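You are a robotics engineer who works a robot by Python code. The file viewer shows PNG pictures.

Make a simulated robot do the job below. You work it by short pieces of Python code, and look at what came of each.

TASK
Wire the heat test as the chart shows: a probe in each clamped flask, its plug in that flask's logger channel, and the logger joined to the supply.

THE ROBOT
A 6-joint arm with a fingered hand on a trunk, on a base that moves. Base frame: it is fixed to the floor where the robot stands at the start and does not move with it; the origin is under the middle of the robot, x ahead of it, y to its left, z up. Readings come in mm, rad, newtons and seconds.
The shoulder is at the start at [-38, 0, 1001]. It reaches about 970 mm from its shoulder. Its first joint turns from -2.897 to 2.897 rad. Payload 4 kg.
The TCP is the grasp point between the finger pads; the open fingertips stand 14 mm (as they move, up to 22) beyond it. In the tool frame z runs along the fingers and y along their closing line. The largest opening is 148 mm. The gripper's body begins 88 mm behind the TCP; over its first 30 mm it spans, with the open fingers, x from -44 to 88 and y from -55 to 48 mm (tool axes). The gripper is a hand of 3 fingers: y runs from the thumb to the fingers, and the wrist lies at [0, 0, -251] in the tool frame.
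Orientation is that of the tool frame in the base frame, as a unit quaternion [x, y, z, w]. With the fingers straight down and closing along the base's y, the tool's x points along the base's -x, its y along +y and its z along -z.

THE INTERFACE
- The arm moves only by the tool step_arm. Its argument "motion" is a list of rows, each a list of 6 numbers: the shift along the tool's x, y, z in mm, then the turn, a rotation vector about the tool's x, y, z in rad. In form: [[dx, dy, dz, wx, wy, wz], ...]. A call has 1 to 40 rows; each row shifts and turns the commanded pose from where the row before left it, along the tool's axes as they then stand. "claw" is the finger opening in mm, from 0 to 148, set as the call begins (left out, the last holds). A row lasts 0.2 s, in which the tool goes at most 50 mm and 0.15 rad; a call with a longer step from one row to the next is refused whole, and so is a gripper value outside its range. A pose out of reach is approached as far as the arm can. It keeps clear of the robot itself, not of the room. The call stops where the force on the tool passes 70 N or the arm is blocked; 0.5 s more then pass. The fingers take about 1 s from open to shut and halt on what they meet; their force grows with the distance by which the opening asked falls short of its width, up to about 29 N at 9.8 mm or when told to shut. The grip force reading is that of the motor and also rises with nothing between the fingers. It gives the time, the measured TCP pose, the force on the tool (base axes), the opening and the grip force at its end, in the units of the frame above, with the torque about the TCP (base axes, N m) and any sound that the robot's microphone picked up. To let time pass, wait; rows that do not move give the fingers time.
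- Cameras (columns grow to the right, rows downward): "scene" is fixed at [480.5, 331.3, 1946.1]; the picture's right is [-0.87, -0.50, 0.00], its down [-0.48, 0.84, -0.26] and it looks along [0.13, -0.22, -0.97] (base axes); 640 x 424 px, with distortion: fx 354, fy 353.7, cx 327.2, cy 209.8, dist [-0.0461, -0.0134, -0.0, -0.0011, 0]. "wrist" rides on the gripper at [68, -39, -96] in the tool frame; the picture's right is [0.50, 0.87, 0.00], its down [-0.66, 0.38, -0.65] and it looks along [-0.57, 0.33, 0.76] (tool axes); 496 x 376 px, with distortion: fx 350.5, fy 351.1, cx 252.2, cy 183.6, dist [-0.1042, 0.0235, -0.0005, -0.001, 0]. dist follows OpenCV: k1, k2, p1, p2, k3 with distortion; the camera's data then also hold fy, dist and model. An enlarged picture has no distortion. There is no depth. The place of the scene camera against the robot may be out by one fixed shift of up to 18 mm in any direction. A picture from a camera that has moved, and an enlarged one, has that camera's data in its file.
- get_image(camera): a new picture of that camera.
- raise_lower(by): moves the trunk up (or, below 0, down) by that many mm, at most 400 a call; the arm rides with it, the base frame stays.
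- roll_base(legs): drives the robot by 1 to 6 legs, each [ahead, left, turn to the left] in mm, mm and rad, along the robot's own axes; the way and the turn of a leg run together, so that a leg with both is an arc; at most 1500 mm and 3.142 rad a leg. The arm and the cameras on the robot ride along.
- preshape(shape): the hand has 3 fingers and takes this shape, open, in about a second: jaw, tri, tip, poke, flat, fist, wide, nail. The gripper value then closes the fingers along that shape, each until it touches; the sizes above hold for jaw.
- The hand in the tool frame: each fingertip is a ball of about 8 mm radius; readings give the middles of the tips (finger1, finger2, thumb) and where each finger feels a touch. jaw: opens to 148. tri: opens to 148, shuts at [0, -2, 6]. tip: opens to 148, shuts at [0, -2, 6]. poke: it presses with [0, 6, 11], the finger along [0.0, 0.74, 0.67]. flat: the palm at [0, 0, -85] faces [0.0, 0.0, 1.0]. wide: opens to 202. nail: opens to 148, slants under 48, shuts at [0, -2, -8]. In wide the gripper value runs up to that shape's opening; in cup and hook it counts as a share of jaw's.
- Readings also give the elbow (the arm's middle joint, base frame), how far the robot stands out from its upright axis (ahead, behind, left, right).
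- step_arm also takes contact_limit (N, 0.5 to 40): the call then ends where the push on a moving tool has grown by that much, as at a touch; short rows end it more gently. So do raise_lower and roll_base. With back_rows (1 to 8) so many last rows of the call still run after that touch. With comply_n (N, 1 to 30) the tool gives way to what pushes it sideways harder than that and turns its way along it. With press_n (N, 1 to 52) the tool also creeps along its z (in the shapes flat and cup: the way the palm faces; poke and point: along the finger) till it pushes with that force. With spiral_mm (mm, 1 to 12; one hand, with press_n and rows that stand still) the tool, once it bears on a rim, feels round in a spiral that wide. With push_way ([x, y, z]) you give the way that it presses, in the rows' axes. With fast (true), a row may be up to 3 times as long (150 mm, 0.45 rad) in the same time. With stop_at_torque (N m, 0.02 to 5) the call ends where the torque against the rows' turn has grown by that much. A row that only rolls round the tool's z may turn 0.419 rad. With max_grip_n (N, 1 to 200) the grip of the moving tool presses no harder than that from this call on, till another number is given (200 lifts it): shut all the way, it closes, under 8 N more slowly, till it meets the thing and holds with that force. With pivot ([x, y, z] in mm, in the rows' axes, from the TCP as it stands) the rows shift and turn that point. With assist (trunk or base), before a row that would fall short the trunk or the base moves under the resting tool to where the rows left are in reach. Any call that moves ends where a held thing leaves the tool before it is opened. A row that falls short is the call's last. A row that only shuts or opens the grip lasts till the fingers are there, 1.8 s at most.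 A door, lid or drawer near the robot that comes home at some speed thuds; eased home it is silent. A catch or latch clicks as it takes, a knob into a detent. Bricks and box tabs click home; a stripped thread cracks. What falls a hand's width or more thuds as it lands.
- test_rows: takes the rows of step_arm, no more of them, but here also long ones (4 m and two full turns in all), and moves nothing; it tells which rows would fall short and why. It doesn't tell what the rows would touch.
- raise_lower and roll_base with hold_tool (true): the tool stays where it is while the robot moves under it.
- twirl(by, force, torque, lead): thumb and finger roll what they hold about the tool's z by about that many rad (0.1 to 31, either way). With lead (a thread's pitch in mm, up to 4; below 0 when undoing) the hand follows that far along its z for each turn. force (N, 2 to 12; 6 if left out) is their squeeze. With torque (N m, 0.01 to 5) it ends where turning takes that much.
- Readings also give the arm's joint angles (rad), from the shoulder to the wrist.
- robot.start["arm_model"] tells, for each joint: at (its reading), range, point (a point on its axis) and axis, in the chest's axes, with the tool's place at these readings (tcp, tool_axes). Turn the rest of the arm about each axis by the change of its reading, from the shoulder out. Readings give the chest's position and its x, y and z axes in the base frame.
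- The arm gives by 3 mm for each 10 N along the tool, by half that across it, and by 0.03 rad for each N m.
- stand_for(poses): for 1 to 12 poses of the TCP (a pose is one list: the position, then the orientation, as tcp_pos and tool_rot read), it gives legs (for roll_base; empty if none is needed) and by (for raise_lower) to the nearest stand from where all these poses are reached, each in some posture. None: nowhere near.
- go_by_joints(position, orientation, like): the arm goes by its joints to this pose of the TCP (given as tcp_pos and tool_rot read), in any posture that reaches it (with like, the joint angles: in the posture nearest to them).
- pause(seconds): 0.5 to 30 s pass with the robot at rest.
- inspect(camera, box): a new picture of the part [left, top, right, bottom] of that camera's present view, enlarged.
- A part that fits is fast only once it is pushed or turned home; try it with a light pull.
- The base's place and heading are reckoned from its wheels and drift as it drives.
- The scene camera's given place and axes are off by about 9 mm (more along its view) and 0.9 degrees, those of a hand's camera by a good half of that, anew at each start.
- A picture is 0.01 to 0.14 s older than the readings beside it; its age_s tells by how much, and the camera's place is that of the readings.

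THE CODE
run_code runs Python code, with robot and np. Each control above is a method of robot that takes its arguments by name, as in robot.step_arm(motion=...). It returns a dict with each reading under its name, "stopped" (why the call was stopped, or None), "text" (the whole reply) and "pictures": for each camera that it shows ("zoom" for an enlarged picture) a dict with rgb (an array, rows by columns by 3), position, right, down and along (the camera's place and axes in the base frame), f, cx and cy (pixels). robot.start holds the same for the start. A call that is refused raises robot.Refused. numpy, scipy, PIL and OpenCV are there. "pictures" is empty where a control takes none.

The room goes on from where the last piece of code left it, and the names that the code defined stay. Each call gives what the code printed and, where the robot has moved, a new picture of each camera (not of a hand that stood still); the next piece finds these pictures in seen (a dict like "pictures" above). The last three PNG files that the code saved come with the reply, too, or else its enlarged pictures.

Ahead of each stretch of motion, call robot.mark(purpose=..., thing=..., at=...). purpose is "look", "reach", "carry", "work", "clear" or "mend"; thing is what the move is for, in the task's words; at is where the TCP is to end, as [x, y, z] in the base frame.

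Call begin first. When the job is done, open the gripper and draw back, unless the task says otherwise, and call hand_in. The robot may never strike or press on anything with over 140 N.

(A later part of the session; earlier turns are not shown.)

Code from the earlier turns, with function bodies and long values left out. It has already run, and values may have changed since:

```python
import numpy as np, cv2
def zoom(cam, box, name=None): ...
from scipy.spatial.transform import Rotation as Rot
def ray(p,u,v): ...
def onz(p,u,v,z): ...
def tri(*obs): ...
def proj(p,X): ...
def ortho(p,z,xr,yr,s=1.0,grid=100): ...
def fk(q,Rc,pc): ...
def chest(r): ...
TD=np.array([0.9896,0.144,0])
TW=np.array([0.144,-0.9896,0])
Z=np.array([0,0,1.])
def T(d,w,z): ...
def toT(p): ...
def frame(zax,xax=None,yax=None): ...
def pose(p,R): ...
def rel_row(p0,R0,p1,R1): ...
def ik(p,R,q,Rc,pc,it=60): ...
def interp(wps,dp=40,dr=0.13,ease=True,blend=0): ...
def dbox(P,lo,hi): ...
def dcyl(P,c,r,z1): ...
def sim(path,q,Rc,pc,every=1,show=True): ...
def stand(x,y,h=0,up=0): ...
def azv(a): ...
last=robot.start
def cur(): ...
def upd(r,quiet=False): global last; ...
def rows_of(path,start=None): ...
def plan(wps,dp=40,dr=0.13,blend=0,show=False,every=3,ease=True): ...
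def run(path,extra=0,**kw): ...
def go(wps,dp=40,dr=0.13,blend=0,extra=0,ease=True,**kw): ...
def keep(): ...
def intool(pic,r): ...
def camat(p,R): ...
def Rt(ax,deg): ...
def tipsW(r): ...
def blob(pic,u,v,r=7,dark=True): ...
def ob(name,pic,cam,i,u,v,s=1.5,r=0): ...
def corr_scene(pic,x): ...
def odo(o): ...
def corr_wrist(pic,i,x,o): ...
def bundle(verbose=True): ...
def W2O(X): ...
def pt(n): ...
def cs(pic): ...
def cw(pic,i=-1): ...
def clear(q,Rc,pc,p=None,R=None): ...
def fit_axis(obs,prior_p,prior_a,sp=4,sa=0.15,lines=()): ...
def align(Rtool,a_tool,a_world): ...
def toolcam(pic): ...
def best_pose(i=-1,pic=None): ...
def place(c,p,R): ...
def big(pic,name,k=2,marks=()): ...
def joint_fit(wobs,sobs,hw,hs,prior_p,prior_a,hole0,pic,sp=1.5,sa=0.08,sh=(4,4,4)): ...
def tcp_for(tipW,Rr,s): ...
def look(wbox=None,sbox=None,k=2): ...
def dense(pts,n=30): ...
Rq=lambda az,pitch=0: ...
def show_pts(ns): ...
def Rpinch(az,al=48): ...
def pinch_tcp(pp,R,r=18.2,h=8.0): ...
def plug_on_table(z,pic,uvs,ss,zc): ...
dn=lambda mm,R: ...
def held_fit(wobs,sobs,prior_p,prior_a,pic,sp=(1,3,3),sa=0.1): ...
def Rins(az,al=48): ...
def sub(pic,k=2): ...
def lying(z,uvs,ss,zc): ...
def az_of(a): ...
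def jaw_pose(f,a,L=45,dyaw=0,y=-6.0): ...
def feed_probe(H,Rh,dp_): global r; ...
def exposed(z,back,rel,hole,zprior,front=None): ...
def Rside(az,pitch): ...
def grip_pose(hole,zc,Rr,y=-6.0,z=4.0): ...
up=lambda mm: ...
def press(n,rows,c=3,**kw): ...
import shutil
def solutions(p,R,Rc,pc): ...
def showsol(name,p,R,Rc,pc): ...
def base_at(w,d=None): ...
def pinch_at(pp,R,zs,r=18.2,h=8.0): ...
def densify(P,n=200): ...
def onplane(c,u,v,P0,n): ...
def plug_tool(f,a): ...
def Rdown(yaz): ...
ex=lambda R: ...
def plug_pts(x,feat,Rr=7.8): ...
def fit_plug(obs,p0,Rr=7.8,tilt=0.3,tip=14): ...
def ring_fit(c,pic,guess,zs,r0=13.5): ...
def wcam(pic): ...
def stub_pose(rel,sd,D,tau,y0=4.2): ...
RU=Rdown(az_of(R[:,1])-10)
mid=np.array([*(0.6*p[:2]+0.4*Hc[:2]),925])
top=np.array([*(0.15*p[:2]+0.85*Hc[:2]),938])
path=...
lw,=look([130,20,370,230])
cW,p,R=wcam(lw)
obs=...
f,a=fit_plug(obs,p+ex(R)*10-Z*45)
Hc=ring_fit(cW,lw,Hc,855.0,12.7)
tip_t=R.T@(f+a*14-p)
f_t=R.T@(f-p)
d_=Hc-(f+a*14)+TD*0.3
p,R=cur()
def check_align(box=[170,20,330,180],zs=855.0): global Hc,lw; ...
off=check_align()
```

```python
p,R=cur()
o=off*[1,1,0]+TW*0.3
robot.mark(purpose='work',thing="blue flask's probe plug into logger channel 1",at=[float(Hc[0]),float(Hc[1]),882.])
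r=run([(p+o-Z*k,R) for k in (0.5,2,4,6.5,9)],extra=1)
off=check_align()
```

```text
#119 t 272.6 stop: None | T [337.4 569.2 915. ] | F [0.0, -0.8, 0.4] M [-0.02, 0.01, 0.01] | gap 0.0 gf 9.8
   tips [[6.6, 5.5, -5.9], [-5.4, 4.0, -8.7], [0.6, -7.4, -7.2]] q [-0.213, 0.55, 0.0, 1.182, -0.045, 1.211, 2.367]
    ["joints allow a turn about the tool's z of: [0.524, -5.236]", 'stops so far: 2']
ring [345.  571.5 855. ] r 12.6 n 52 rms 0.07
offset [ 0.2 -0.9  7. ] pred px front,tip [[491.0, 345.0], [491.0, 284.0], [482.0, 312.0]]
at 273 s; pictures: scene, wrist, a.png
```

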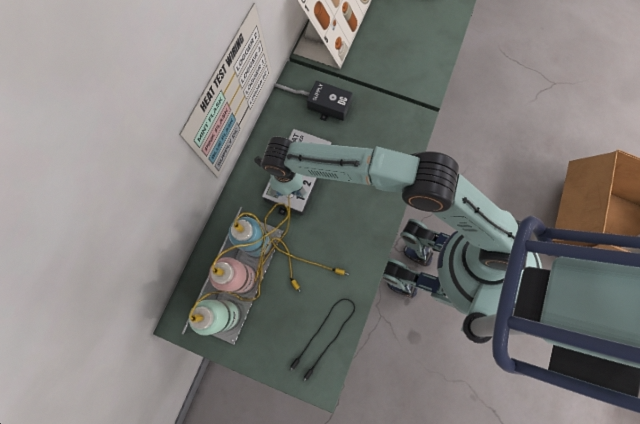

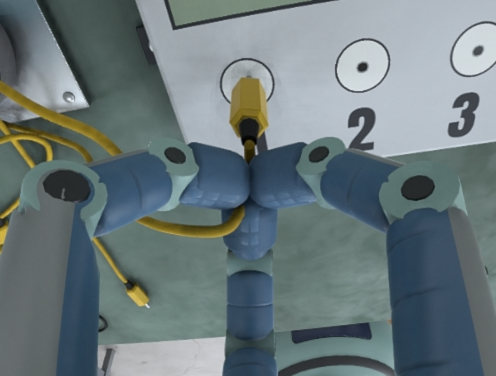

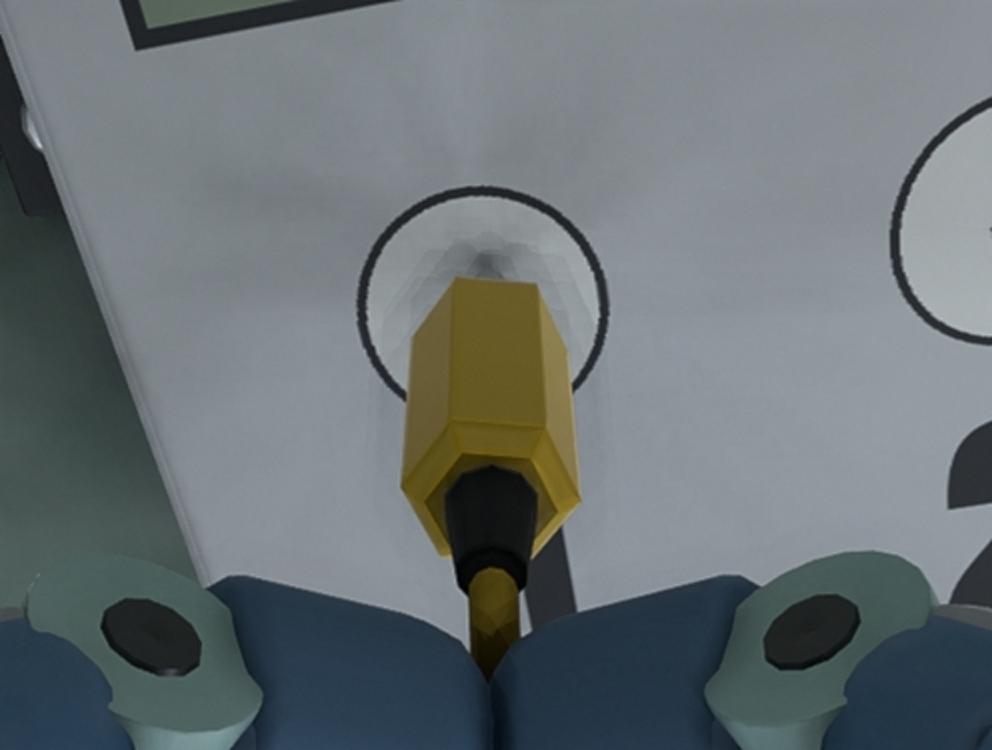

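```python
p,R=cur()
dxy=(Hc-p)*[1,1,0]
path=[(p,R)]+[(p+dxy*k-Z*h,R) for k,h in ((.25,2),(.55,5),(.8,9),(1,14),(1,19),(1,23),(1,25))]
r=run(path,claw=7)
lw,=look([170,80,330,240])
cW,p,R=wcam(lw);Hc=ring_fit(cW,lw,Hc,855,12.7);print(R.T@(Hc-p))
```

```text
#120 t 275.1 stop: None | T [344.9 570.7 890.5] | F [-0.1, -0.6, -0.4] M [0.02, -0.03, -0.02] | gap 7.6 gf 0.1
   tips [[10.1, 6.2, -8.1], [-9.9, 5.7, -8.7], [0.5, -11.9, -7.6]] q [-0.208, 0.595, 0.0, 1.173, -0.044, 1.175, 2.361]
    ["joints allow a turn about the tool's z of: [0.524, -5.236]", 'stops so far: 2']
ring [344.6 571.1 855. ] r 12.77 n 57 rms 0.1
[ 0.02  0.32 35.96]
at 275 s; pictures: scene, wrist, a.png
```

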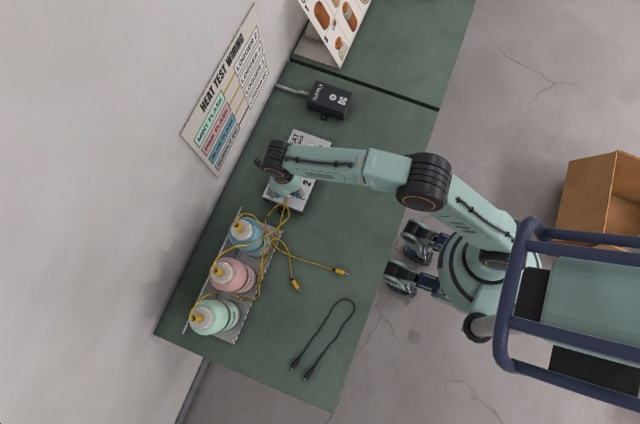

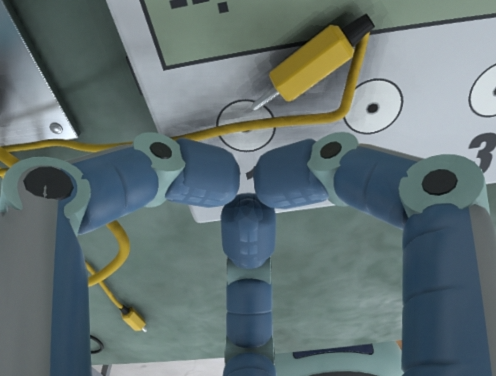

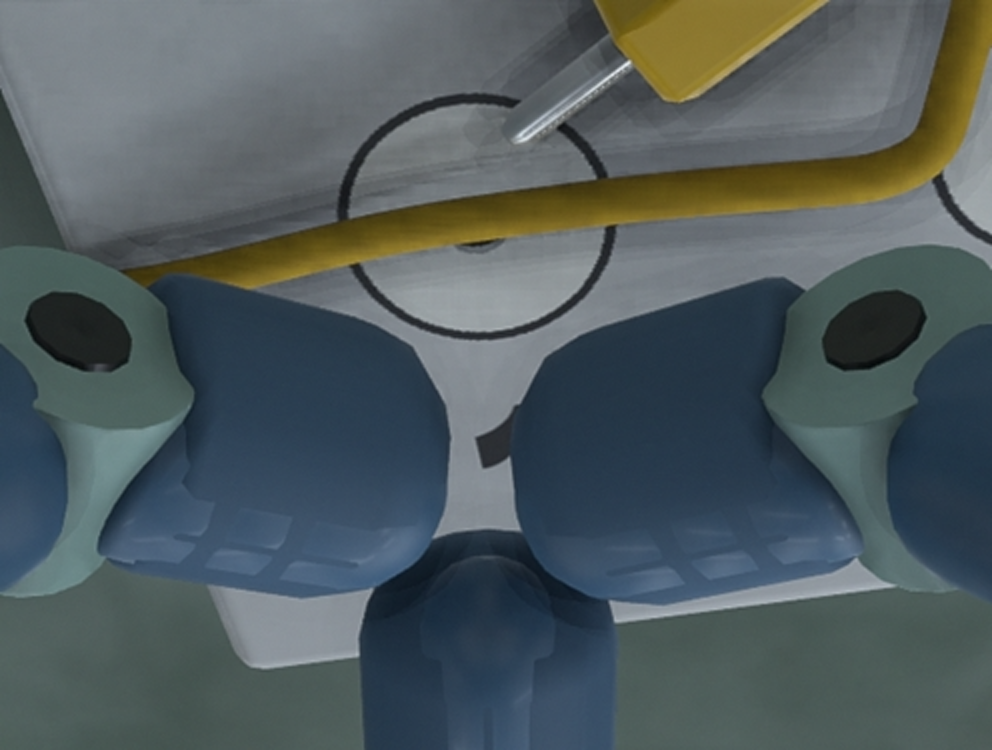

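```python
z120,z120s=look([150,0,410,190],[262,160,322,212])
```

```text
at 275 s; pictures: a.png, b.png
```

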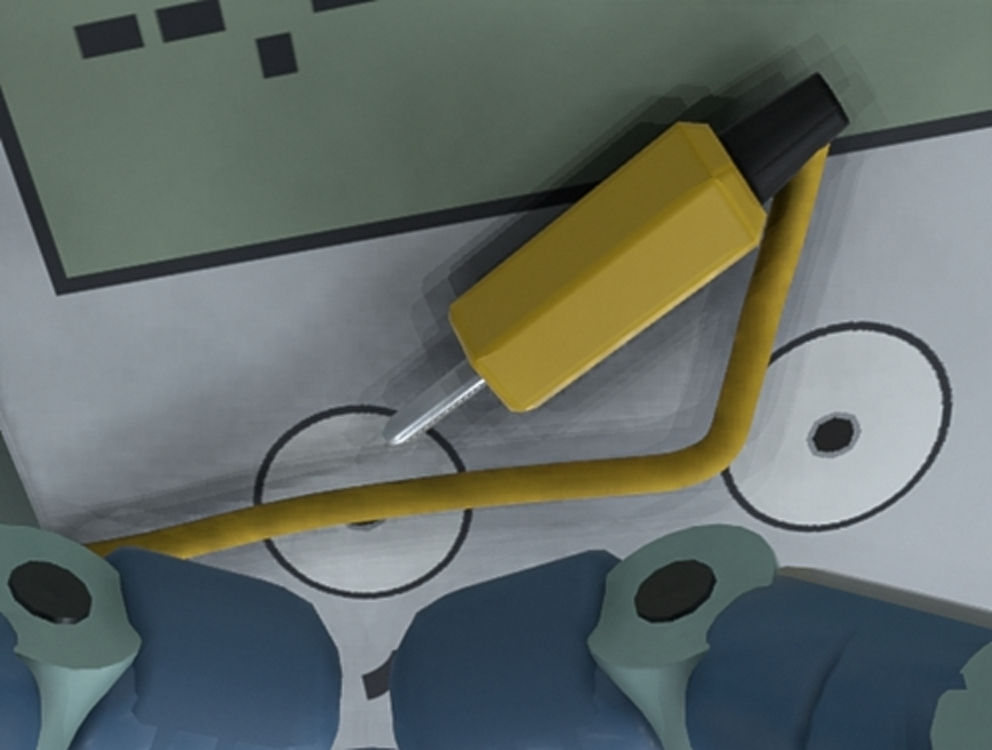

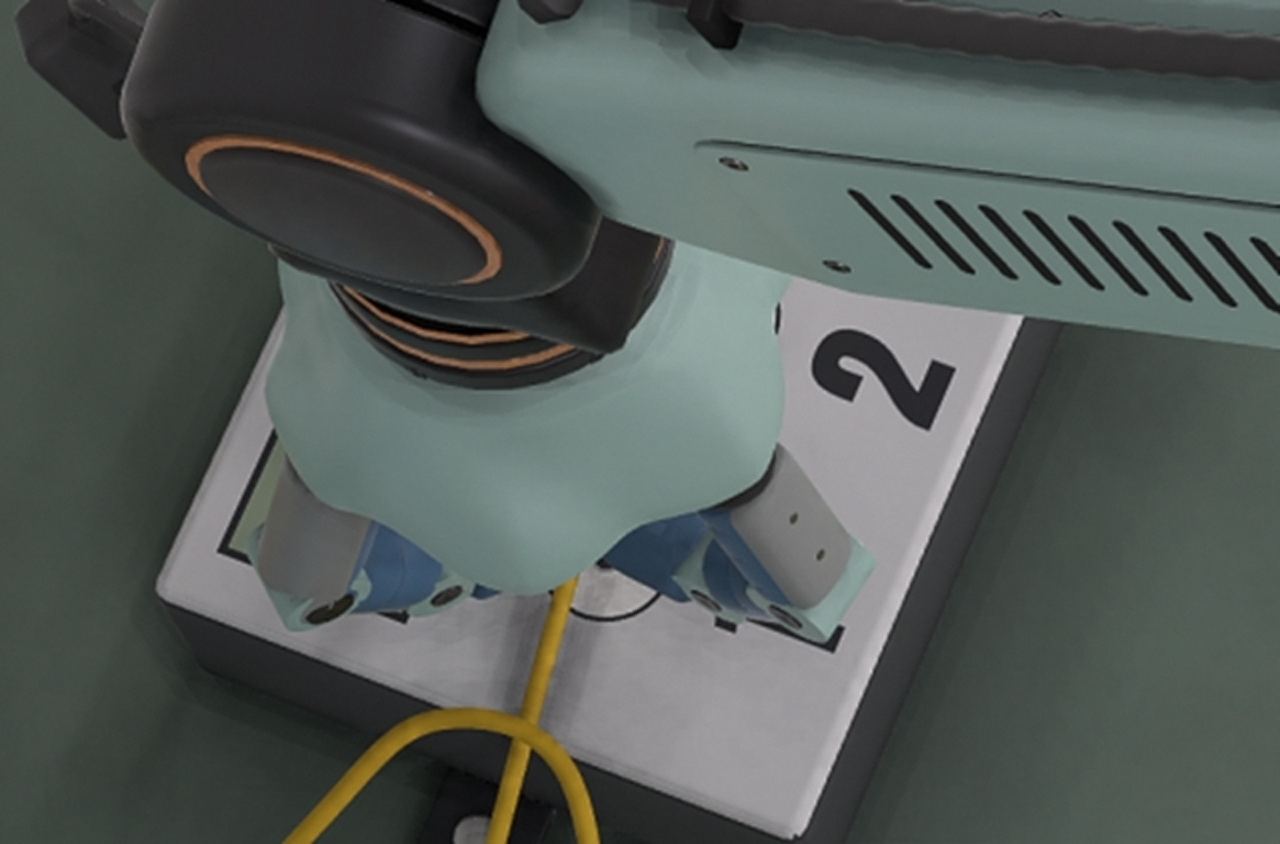

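```python
cW,p,R=wcam(z120);cS=cs(z120s)
Wd=densify(np.array([[700,465],[600,478],[500,487],[400,499],[300,518],[200,540],[100,552]],float))
for u,v in ((566,590),(548,655),(532,712),(512,780)):
    best=min(((tri((cS,u,v),(cW,a,b))) for a,b in Wd),key=lambda t:t[1][0]);print(toT(best[0]).round(1),best[1])
X=np.array([onz(cW,u,v,861.3) for u,v in ((390,438),(835,97))]);print(toT(X[0]),toT(X[1]),np.linalg.norm(X[0]-X[1]),az_of(X[0]-X[1]))
for zz in (858,861,864,867): print(zz,toT(onz(cW,725,460,zz)).round(1),np.linalg.norm(onz(cW,725,460,zz)-X[1]-(X[0]-X[1])/53.5*2).round(1))
W=seen['wrist'];cF=place(toolcam(W),p,R)
for uv in ((50,146),(100,146),(130,142)): print([toT(onz(cF,*uv,zz)).round(0).tolist() for zz in (840,857)])
```

```text
[348.5 562.2 861.5] [0.1, 0.1]
[347.2 549.1 859.8] [0.1, 0.1]
[346.1 538.3 856.7] [0.6, 0.6]
[343.6 530.5 847.1] [5.8, 5.8]
[356.44 576.61 861.3 ] [382.64 623.36 861.3 ] 53.58971814535608 -119.2695944452645
858 [344.4 613.2 858. ] 38.3
861 [346.3 612.6 861. ] 36.5
864 [348.1 612.1 864. ] 35.0
867 [350.  611.5 867. ] 33.8
[[345.0, 467.0, 840.0], [354.0, 481.0, 857.0]]
[[340.0, 493.0, 840.0], [349.0, 504.0, 857.0]]
[[339.0, 510.0, 840.0], [349.0, 519.0, 857.0]]
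at 275 s; pictures: none, as the robot has not moved
```

```python
p,R=cur()
RV=Rdown(122)
pV=T(351.8,551,855.2)
robot.mark(purpose='mend',thing="blue flask's probe plug",at=[float(x) for x in pV])
r=go([(pV+Z*18,RV),(pV+Z*2,RV)],dp=12,blend=0.5,claw=20)
r=go([(pV-Z*4,RV)],dp=2,ease=False,contact_limit=2.5)
r=upd(robot.step_arm(motion=[[0]*6]*4,claw=0,max_grip_n=10))
lw,=look([100,20,400,250])
```

```text
rows 5 worst (8, 'knuckle', 'logger', 4) max dq [0.01 0.02 0.01 0.   0.02 0.05]
#121 t 276.5 stop: None | T [352.6 553.9 860.9] | F [0.2, -0.3, 6.4] M [-0.19, -0.13, -0.05] | gap 19.8 gf 0.0
   tips [[15.4, 9.8, -8.9], [-15.4, 9.5, -8.4], [-0.5, -18.2, -8.7]] q [-0.239, 0.656, 0.0, 1.148, -0.061, 1.147, 2.251]
    ['touch: [[32.4, 21.2, -7.1], -, -]', "joints allow a turn about the tool's z of: [0.698, -5.236]", 'stops so far: 2']
rows 6 worst (2, 'knuckle', 'logger', 5) max dq [0. 0. 0. 0. 0. 0.]
#122 t 277.5 stop: stopped in row 2: the force on the tool changed by as much as was asked; the commanded pose now lies on the row's line, as far along as the tool got | T [352.4 553.6 861.4] | F [-0.6, 0.0, 2.6] M [-0.11, -0.07, -0.01] | gap 19.2 gf 0.0
   tips [[15.8, 7.9, -7.0], [-15.4, 9.5, -8.4], [-0.5, -18.2, -8.7]] q [-0.241, 0.653, 0.0, 1.154, -0.065, 1.141, 2.253]
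    ['touch: [[32.8, 21.2, -6.1], -, -]', "joints allow a turn about the tool's z of: [0.698, -5.236]", 'stops so far: 2', "stopped in row 2: the force on the tool changed by as much as was asked; the commanded pose now lies on the row's line, as far along as the tool got"]
#123 t 279.3 stop: None | T [352.4 553.5 860.5] | F [0.4, -0.6, 0.1] M [0.01, 0.0, -0.01] | gap 0.1 gf 10.2
   tips [[6.1, 3.4, -6.2], [-6.9, 3.5, -6.3], [-0.4, -4.8, -7.1]] q [-0.237, 0.654, 0.0, 1.152, -0.054, 1.143, 2.244]
    ['mean force: [0.4, 0.26, 1.8]', "joints allow a turn about the tool's z of: [0.698, -5.236]", 'stops so far: 2']
at 279 s; pictures: scene, wrist, a.png
```

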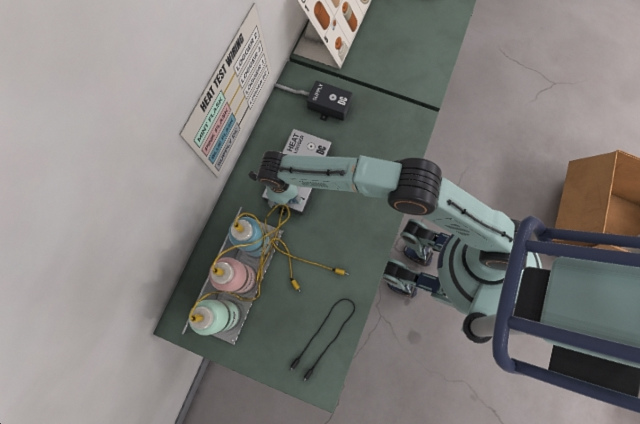

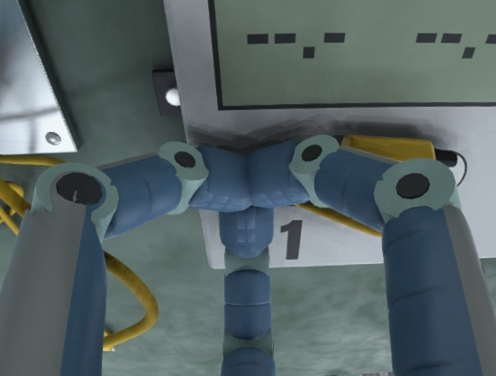

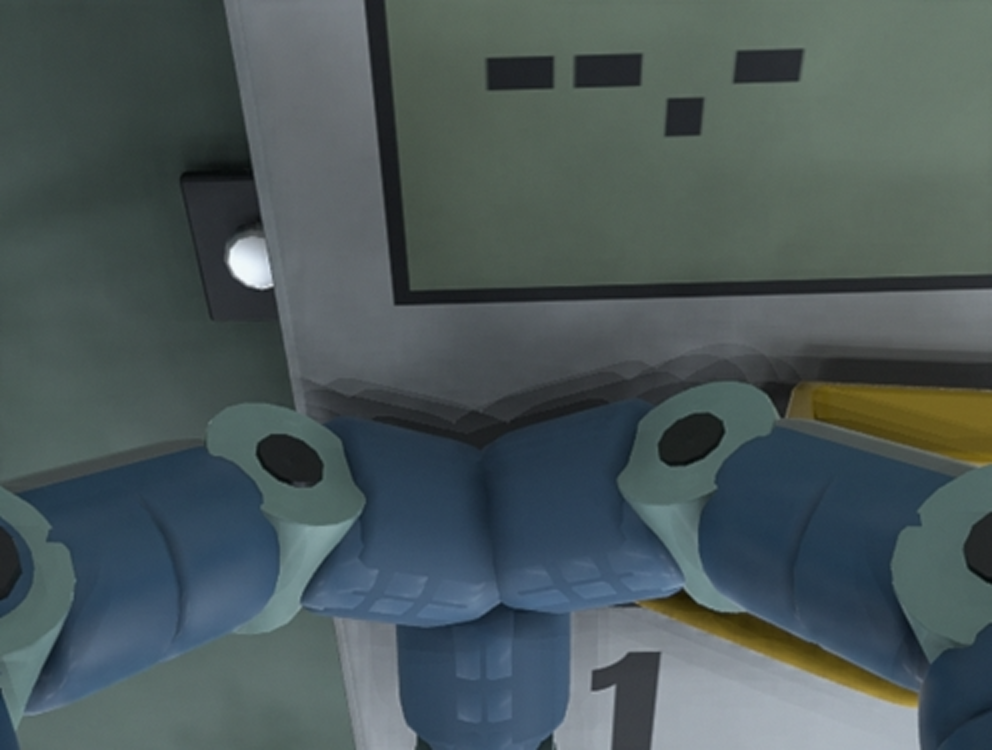

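```python
p,R=cur()
d_=azv(-165)*38
R2=Rdown(az_of(R[:,1])-10)
r=go([(p+d_-Z*1.0,R2)],dp=9,dr=0.1)
lw,ls=look([200,20,496,260],[262,160,322,212])
```

```text
rows 7 worst (10, 'knuckle', 'logger', 6) max dq [0.   0.02 0.04 0.   0.02 0.03]
#124 t 281.0 stop: None | T [315.4 542.8 858.8] | F [1.4, -0.6, 2.8] M [0.01, 0.0, 0.01] | gap 0.1 gf 10.3
   tips [[6.4, 2.2, -6.3], [-6.9, 3.5, -6.3], [-0.4, -4.8, -7.1]] q [-0.258, 0.559, 0.0, 1.344, -0.056, 1.051, 2.094]
    ["joints allow a turn about the tool's z of: [0.873, -5.061]", 'stops so far: 2']
at 281 s; pictures: scene, wrist, a.png, b.png
```

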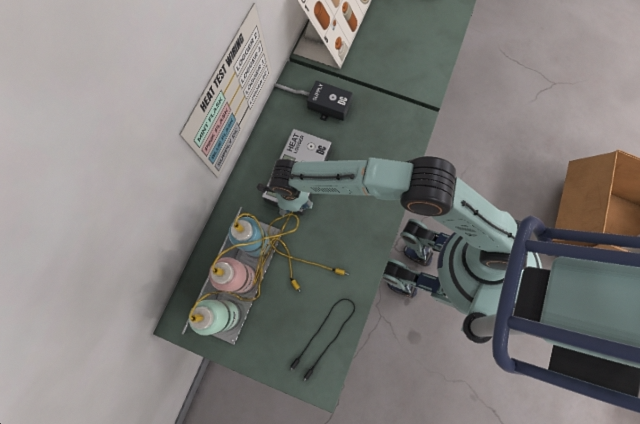

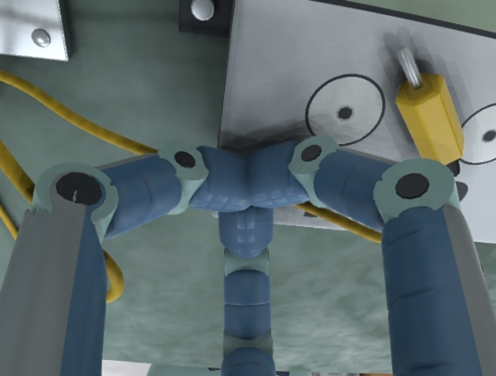

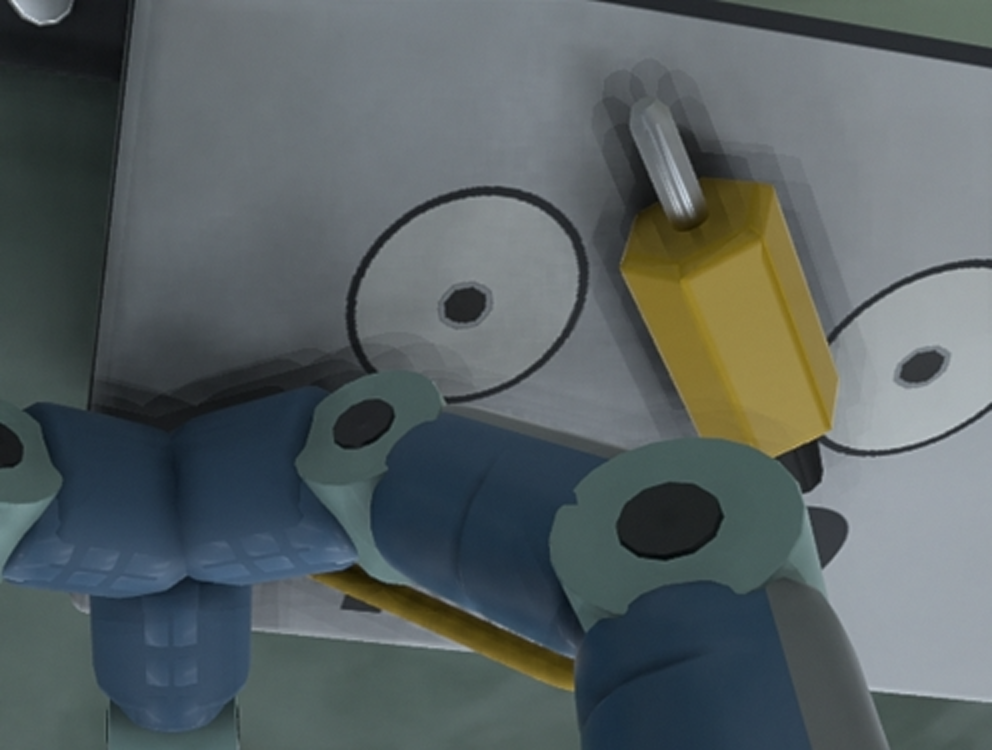

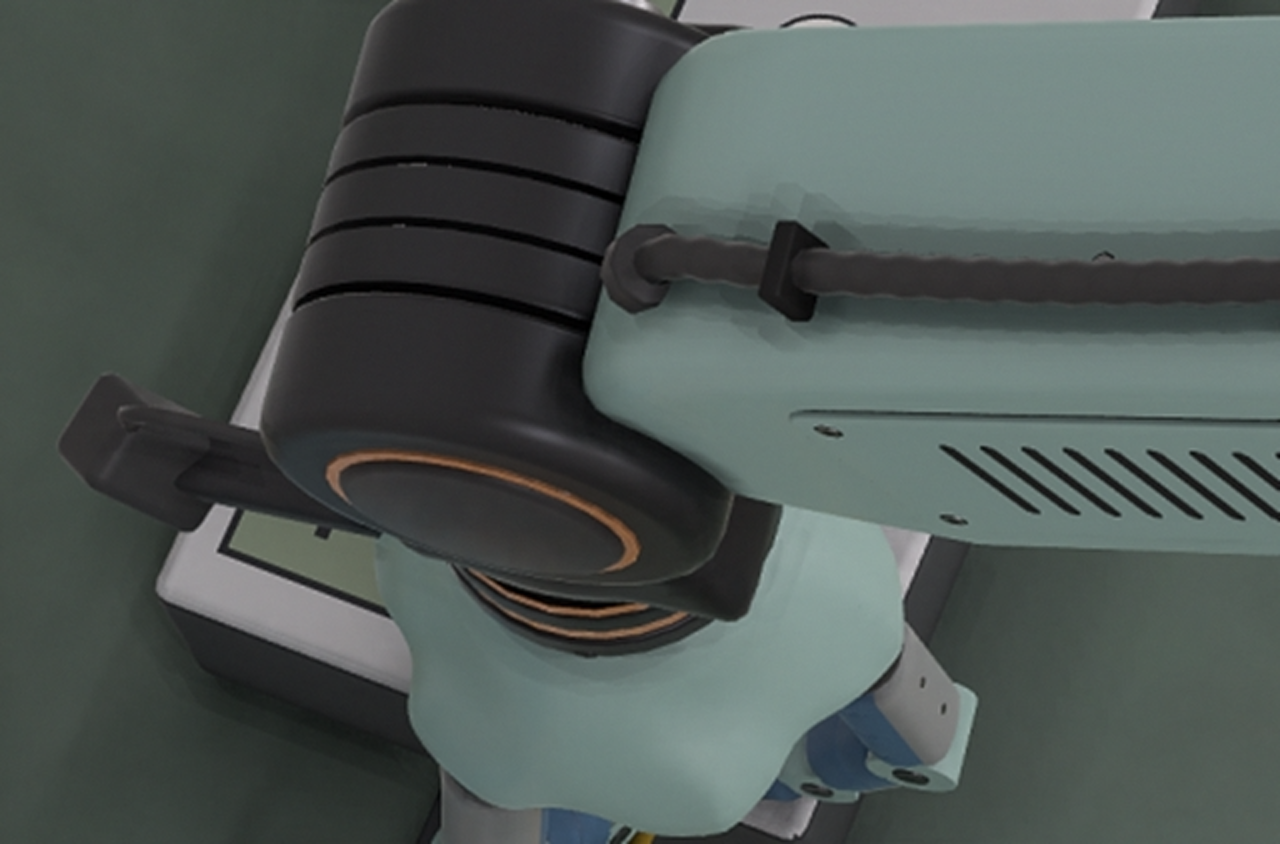

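```python
cW,p,R=wcam(lw)
X=np.array([onz(cW,u,v,861.3) for u,v in ((647,103),(687,216))]);aC=azv(az_of(X[0]-X[1]));fC=X[1]
print(toT(X[0]),toT(X[1]),np.linalg.norm(X[0]-X[1]),az_of(aC),'rel',toT(fC-aC*39.5),proj(cW,fC-aC*39.5))
for zz in (858,863,868): print(zz,toT(onz(cW,320,572,zz)).round(1),toT(onz(cW,572,676,zz)).round(1))
```

```text
[369.69 579.59 861.3 ] [359.93 587.98 861.3 ] 12.867334206677482 -40.71176326632118 rel [329.99 613.75 861.3 ] [[780.58 480.05]]
858 [305.2 564.  858. ] [289.1 605.  858. ]
863 [310.  562.4 863. ] [294.6 601.3 863. ]
868 [314.7 560.9 868. ] [300.2 597.6 868. ]
at 281 s; pictures: none, as the robot has not moved
```

```python
def sleeve_pose(f,a,zs,r=16.,s=-32.7,dyaw=0):
    """two fingers flank the sleeve at s, the thumb behind; nail shape, tips on the surface zs"""
    R=Rdown(az_of(a)+dyaw);c=f+a*s-R[:,1]*r/2
    return np.array([c[0],c[1],zs]),R
pS,RS=sleeve_pose(fC,aC,855.)
p,R=cur()
robot.mark(purpose='reach',thing="blue flask's probe plug",at=[float(x) for x in pS])
path=[(p+Z*1,R),(p+Z*4,R),(p+Z*14,R)]+interp([(p+Z*14,R),(p*.6+pS*.4+Z*38,Rdown(az_of(R[:,1])-60)),(pS+Z*30,RS)],dp=15,dr=0.13,blend=1)
sim(path,np.array(last['joint angles']),*chest(last),every=5)
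r=run(path,claw=17)
lw,ls=look([130,20,430,250],[262,160,322,212])
```

```text
0 [315. 543. 860.] [-0.26  0.55  1.35 -0.06  1.05  2.09] (11, 'knuckle', 'logger')  
5 [317. 551. 880.] [-0.24  0.53  1.33 -0.05  1.09  1.76] (30, 'knuckle', 'logger')  
10 [320. 568. 893.] [-0.21  0.52  1.3  -0.05  1.13  1.11] (39, 'cam', 'blue')  
15 [323. 585. 892.] [-0.18  0.53  1.29 -0.04  1.13  0.45] (43, 'knuckle', 'logger')  
20 [327. 602. 888.] [-0.16  0.54  1.28 -0.03  1.13 -0.21] (39, 'knuckle', 'logger')  
25 [329. 615. 885.] [-0.13  0.55  1.27 -0.03  1.13 -0.71] (36, 'knuckle', 'logger')  
rows 26 worst (11, 'knuckle', 'logger', 0) max dq [0.01 0.01 0.01 0.   0.02 0.13]
#125 t 287.2 stop: None | T [330.  614.4 884.5] | F [0.7, 0.8, -0.4] M [-0.01, 0.01, -0.02] | gap 16.9 gf 0.1
   tips [[15.1, 8.2, -7.9], [-14.9, 9.1, -7.8], [0.4, -16.0, -7.7]] q [-0.134, 0.553, 0.0, 1.264, -0.031, 1.131, -0.712]
    ["joints allow a turn about the tool's z of: [3.665, -2.269]", 'stops so far: 2']
at 287 s; pictures: scene, wrist, a.png, b.png
```

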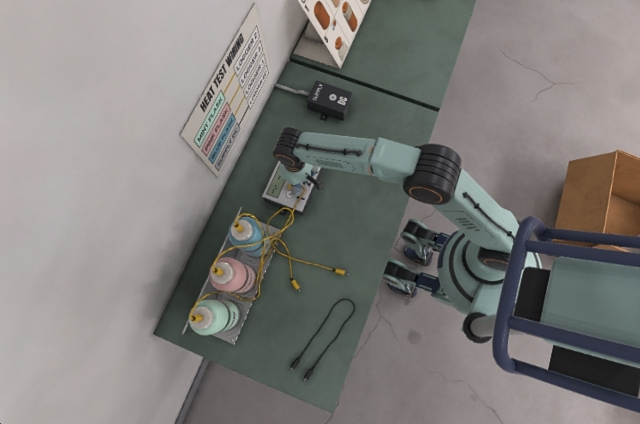

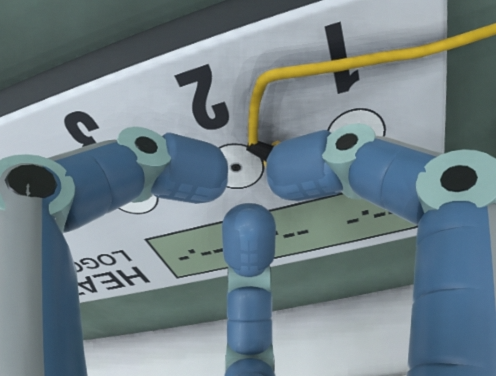

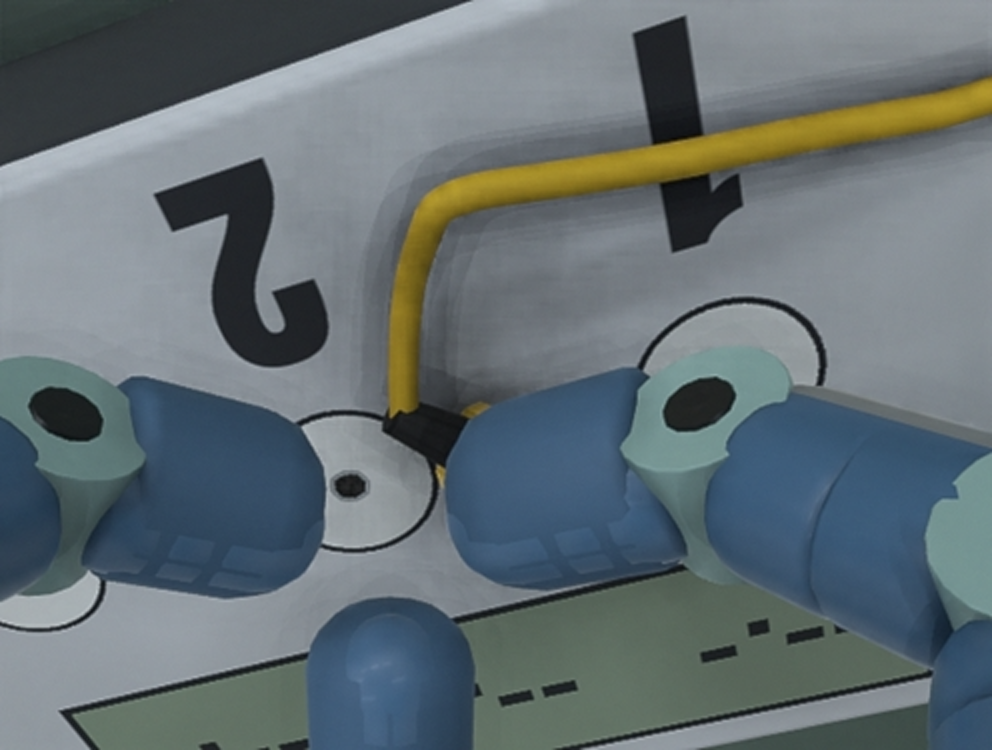

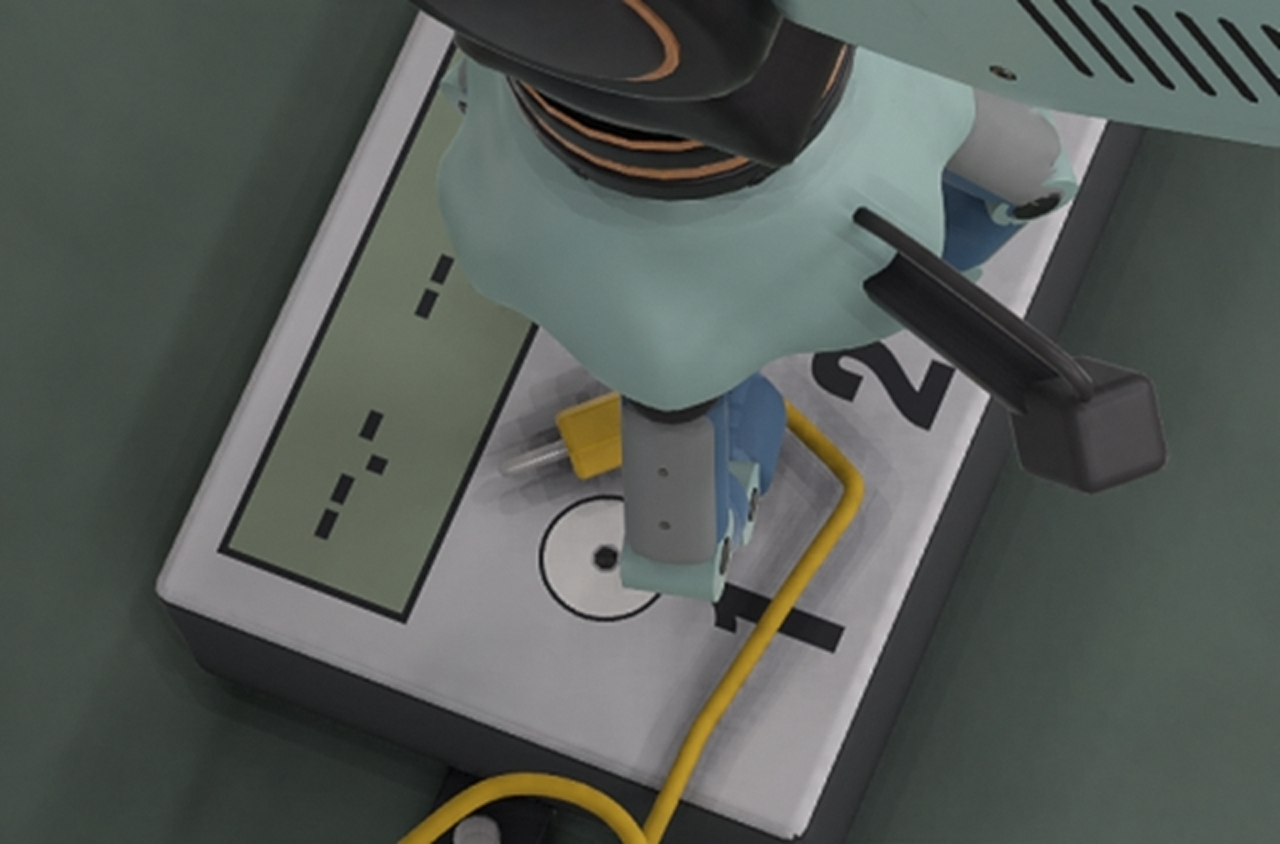

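```python
cW,p,R=wcam(lw);cS=cs(ls)
rel=onz(cW,394,422,861.3);tp=onz(cS,501,470,861.3);ap,e=tri((cW,437,203),(cS,857,490))
print('rel',toT(rel).round(1),'tip',toT(tp).round(1),np.linalg.norm(tp-rel).round(1),az_of(tp-rel),'apex',toT(ap).round(1),e,az_of(ap-rel),np.linalg.norm(ap-rel))
print('ch2 by wrist',toT(onz(cW,350,486,855)).round(1),'ch1 by scene',toT(onz(cS,605,557,855)).round(1))
```

```text
rel [332.  614.3 861.3] tip [369.8 580.6 861.3] 50.6 -41.69018913984024 apex [300.9 598.4 871.1] [0.0, 0.0] -152.9132856790685 36.34751320693688
ch2 by wrist [344.7 625.7 855. ] ch1 by scene [345.3 572.7 855. ]
at 287 s; pictures: none, as the robot has not moved
```

```python
aC=azv(-42.8);fC=rel+aC*39.5
pS,RS=sleeve_pose(fC,aC,855.,r=16.5,s=-33.0)
r=go([(pS+Z*14,RS),(pS+Z*3,RS)],dp=10,blend=0.5)
r=go([(pS-Z*4,RS)],dp=2,ease=False,contact_limit=2.5)
print(tipsW(last)[:,2].round(1)-854.6)
lw,=look([170,100,370,260])
```

```text
rows 4 worst (9, 'knuckle', 'logger', 3) max dq [0.   0.01 0.01 0.   0.02 0.02]
#126 t 288.3 stop: None | T [329.2 615.1 859.3] | F [-0.4, -0.5, 0.5] M [-0.01, 0.02, 0.03] | gap 16.9 gf 0.1
   tips [[15.1, 8.2, -7.9], [-14.9, 9.1, -7.8], [0.4, -16.0, -7.7]] q [-0.127, 0.585, 0.0, 1.285, -0.024, 1.082, -0.757]
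    ["joints allow a turn about the tool's z of: [3.665, -2.269]", 'stops so far: 2']
rows 5 worst (2, 'knuckle', 'logger', 4) max dq [0. 0. 0. 0. 0. 0.]
#127 t 290.0 stop: stopped in row 5: the force on the tool changed by as much as was asked; the commanded pose now lies on the row's line, as far along as the tool got | T [330.9 615.8 855.2] | F [-0.3, -0.3, 2.0] M [-0.02, 0.02, -0.03] | gap 17.5 gf 0.1
   tips [[14.3, 8.3, -7.8], [-14.2, 7.6, -8.3], [0.4, -16.0, -7.7]] q [-0.127, 0.593, 0.0, 1.283, -0.024, 1.075, -0.757]
    ['touch: [-, [-14.2, 8.0, -1.2], -]', "joints allow a turn about the tool's z of: [3.665, -2.269]", 'stops so far: 2', "stopped in row 5: the force on the tool changed by as much as was asked; the commanded pose now lies on the row's line, as far along as the tool got"]
[8.4 8.8 8.3]
at 290 s; pictures: scene, wrist, a.png
```

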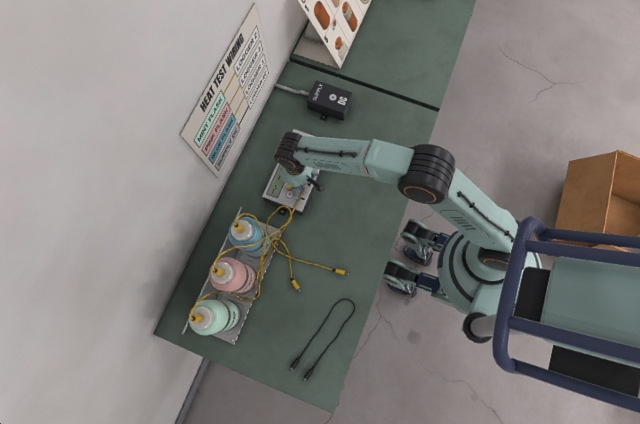

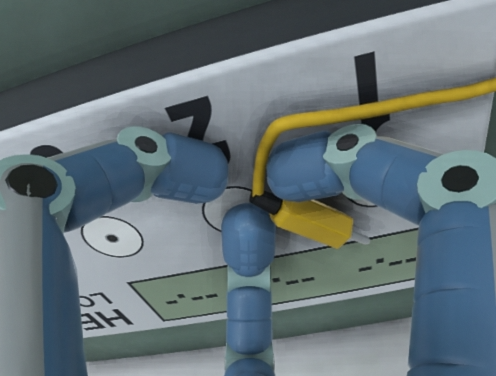

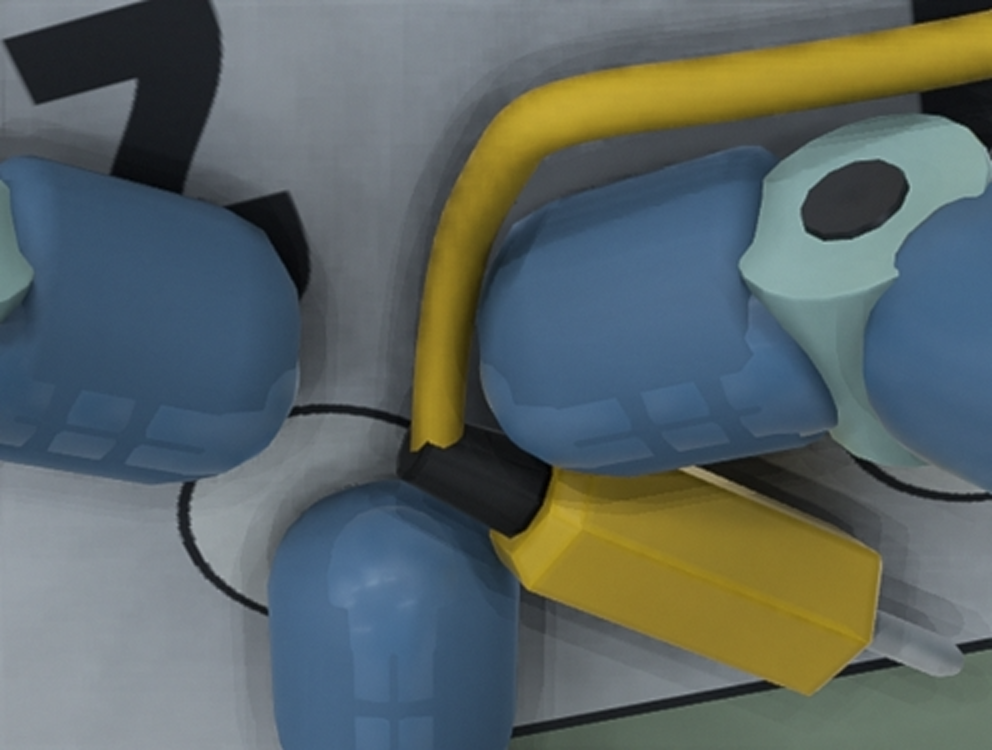

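```python
r=upd(robot.step_arm(motion=[[0]*6]*4,claw=0,max_grip_n=10))
if r['gripper_force']<5: r=upd(robot.step_arm(motion=[[0]*6]*3))
lw,=look([170,100,370,260])
```

```text
#128 t 291.5 stop: None | T [330.3 616.  856.2] | F [-0.9, 1.0, 2.7] M [0.03, 0.02, 0.0] | gap 0.1 gf 10.1
   tips [[7.5, 6.7, -7.0], [-9.3, 3.7, -9.3], [0.2, -6.3, -7.7]] q [-0.127, 0.592, 0.0, 1.283, -0.024, 1.077, -0.759]
    ['mean force: [-0.44, 0.12, 2.59]', 'touch: [[4.3, 4.6, -2.7], [-4.3, 5.3, -6.9], -]', "joints allow a turn about the tool's z of: [3.665, -2.269]", 'stops so far: 2']
at 292 s; pictures: scene, wrist, a.png
```

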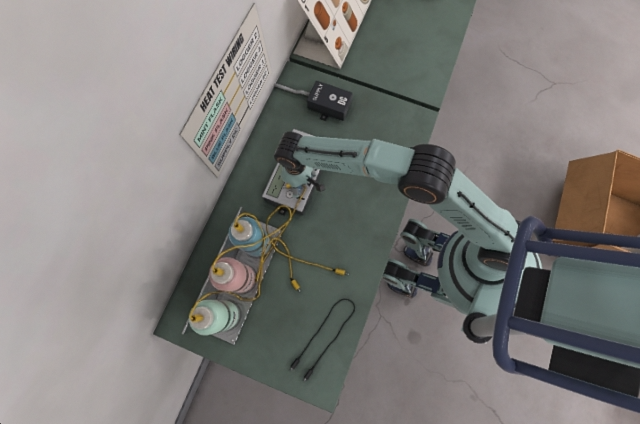

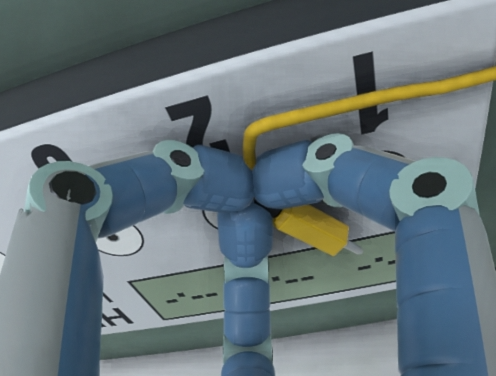

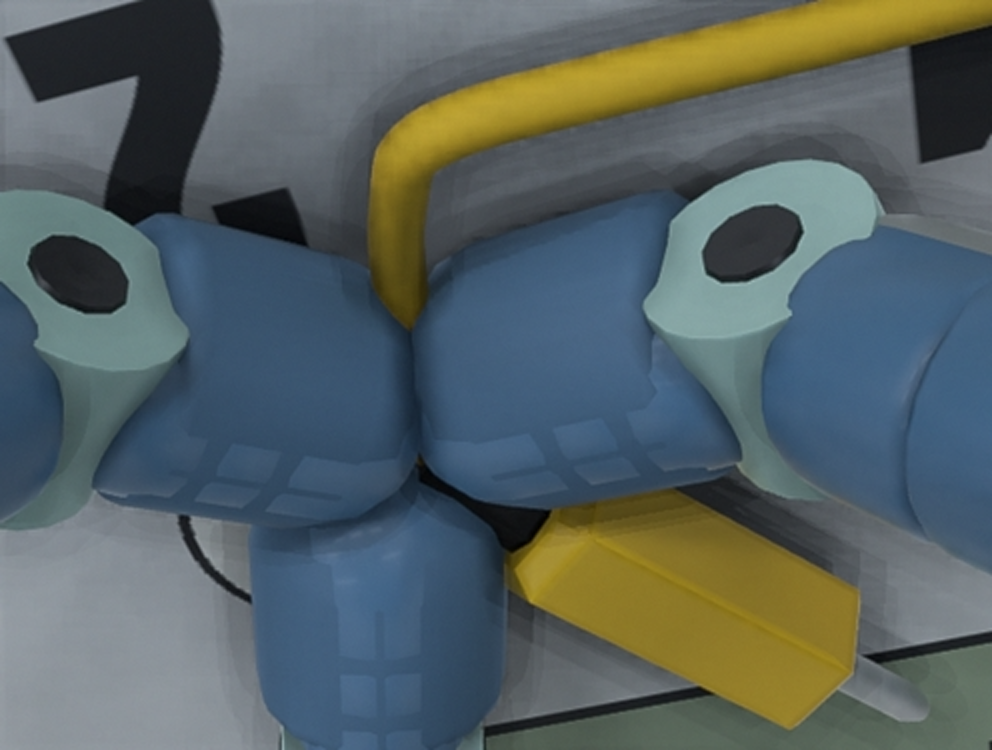

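```python
p,R=cur()
robot.mark(purpose='carry',thing="blue flask's probe plug",at=[float(x) for x in pt('ch1')+Z*45])
r=run([(p+Z*k,R) for k in (4,11,22,36,50,60,65)])
lw,=look([200,120,420,300])
```

```text
#129 t 293.5 stop: None | T [331.8 615.2 918.6] | F [0.4, 0.5, -0.7] M [-0.01, 0.03, -0.01] | gap 0.1 gf 4.2
   tips [[7.5, 6.7, -7.0], [-9.3, 3.7, -9.3], [0.2, -6.3, -7.7]] q [-0.131, 0.531, 0.0, 1.204, -0.024, 1.215, -0.757]
    ['touch: [[1.8, 6.5, -6.0], [-3.7, 5.8, -6.2], -]', "joints allow a turn about the tool's z of: [3.665, -2.269]", 'stops so far: 2']
at 293 s; pictures: scene, wrist, a.png
```

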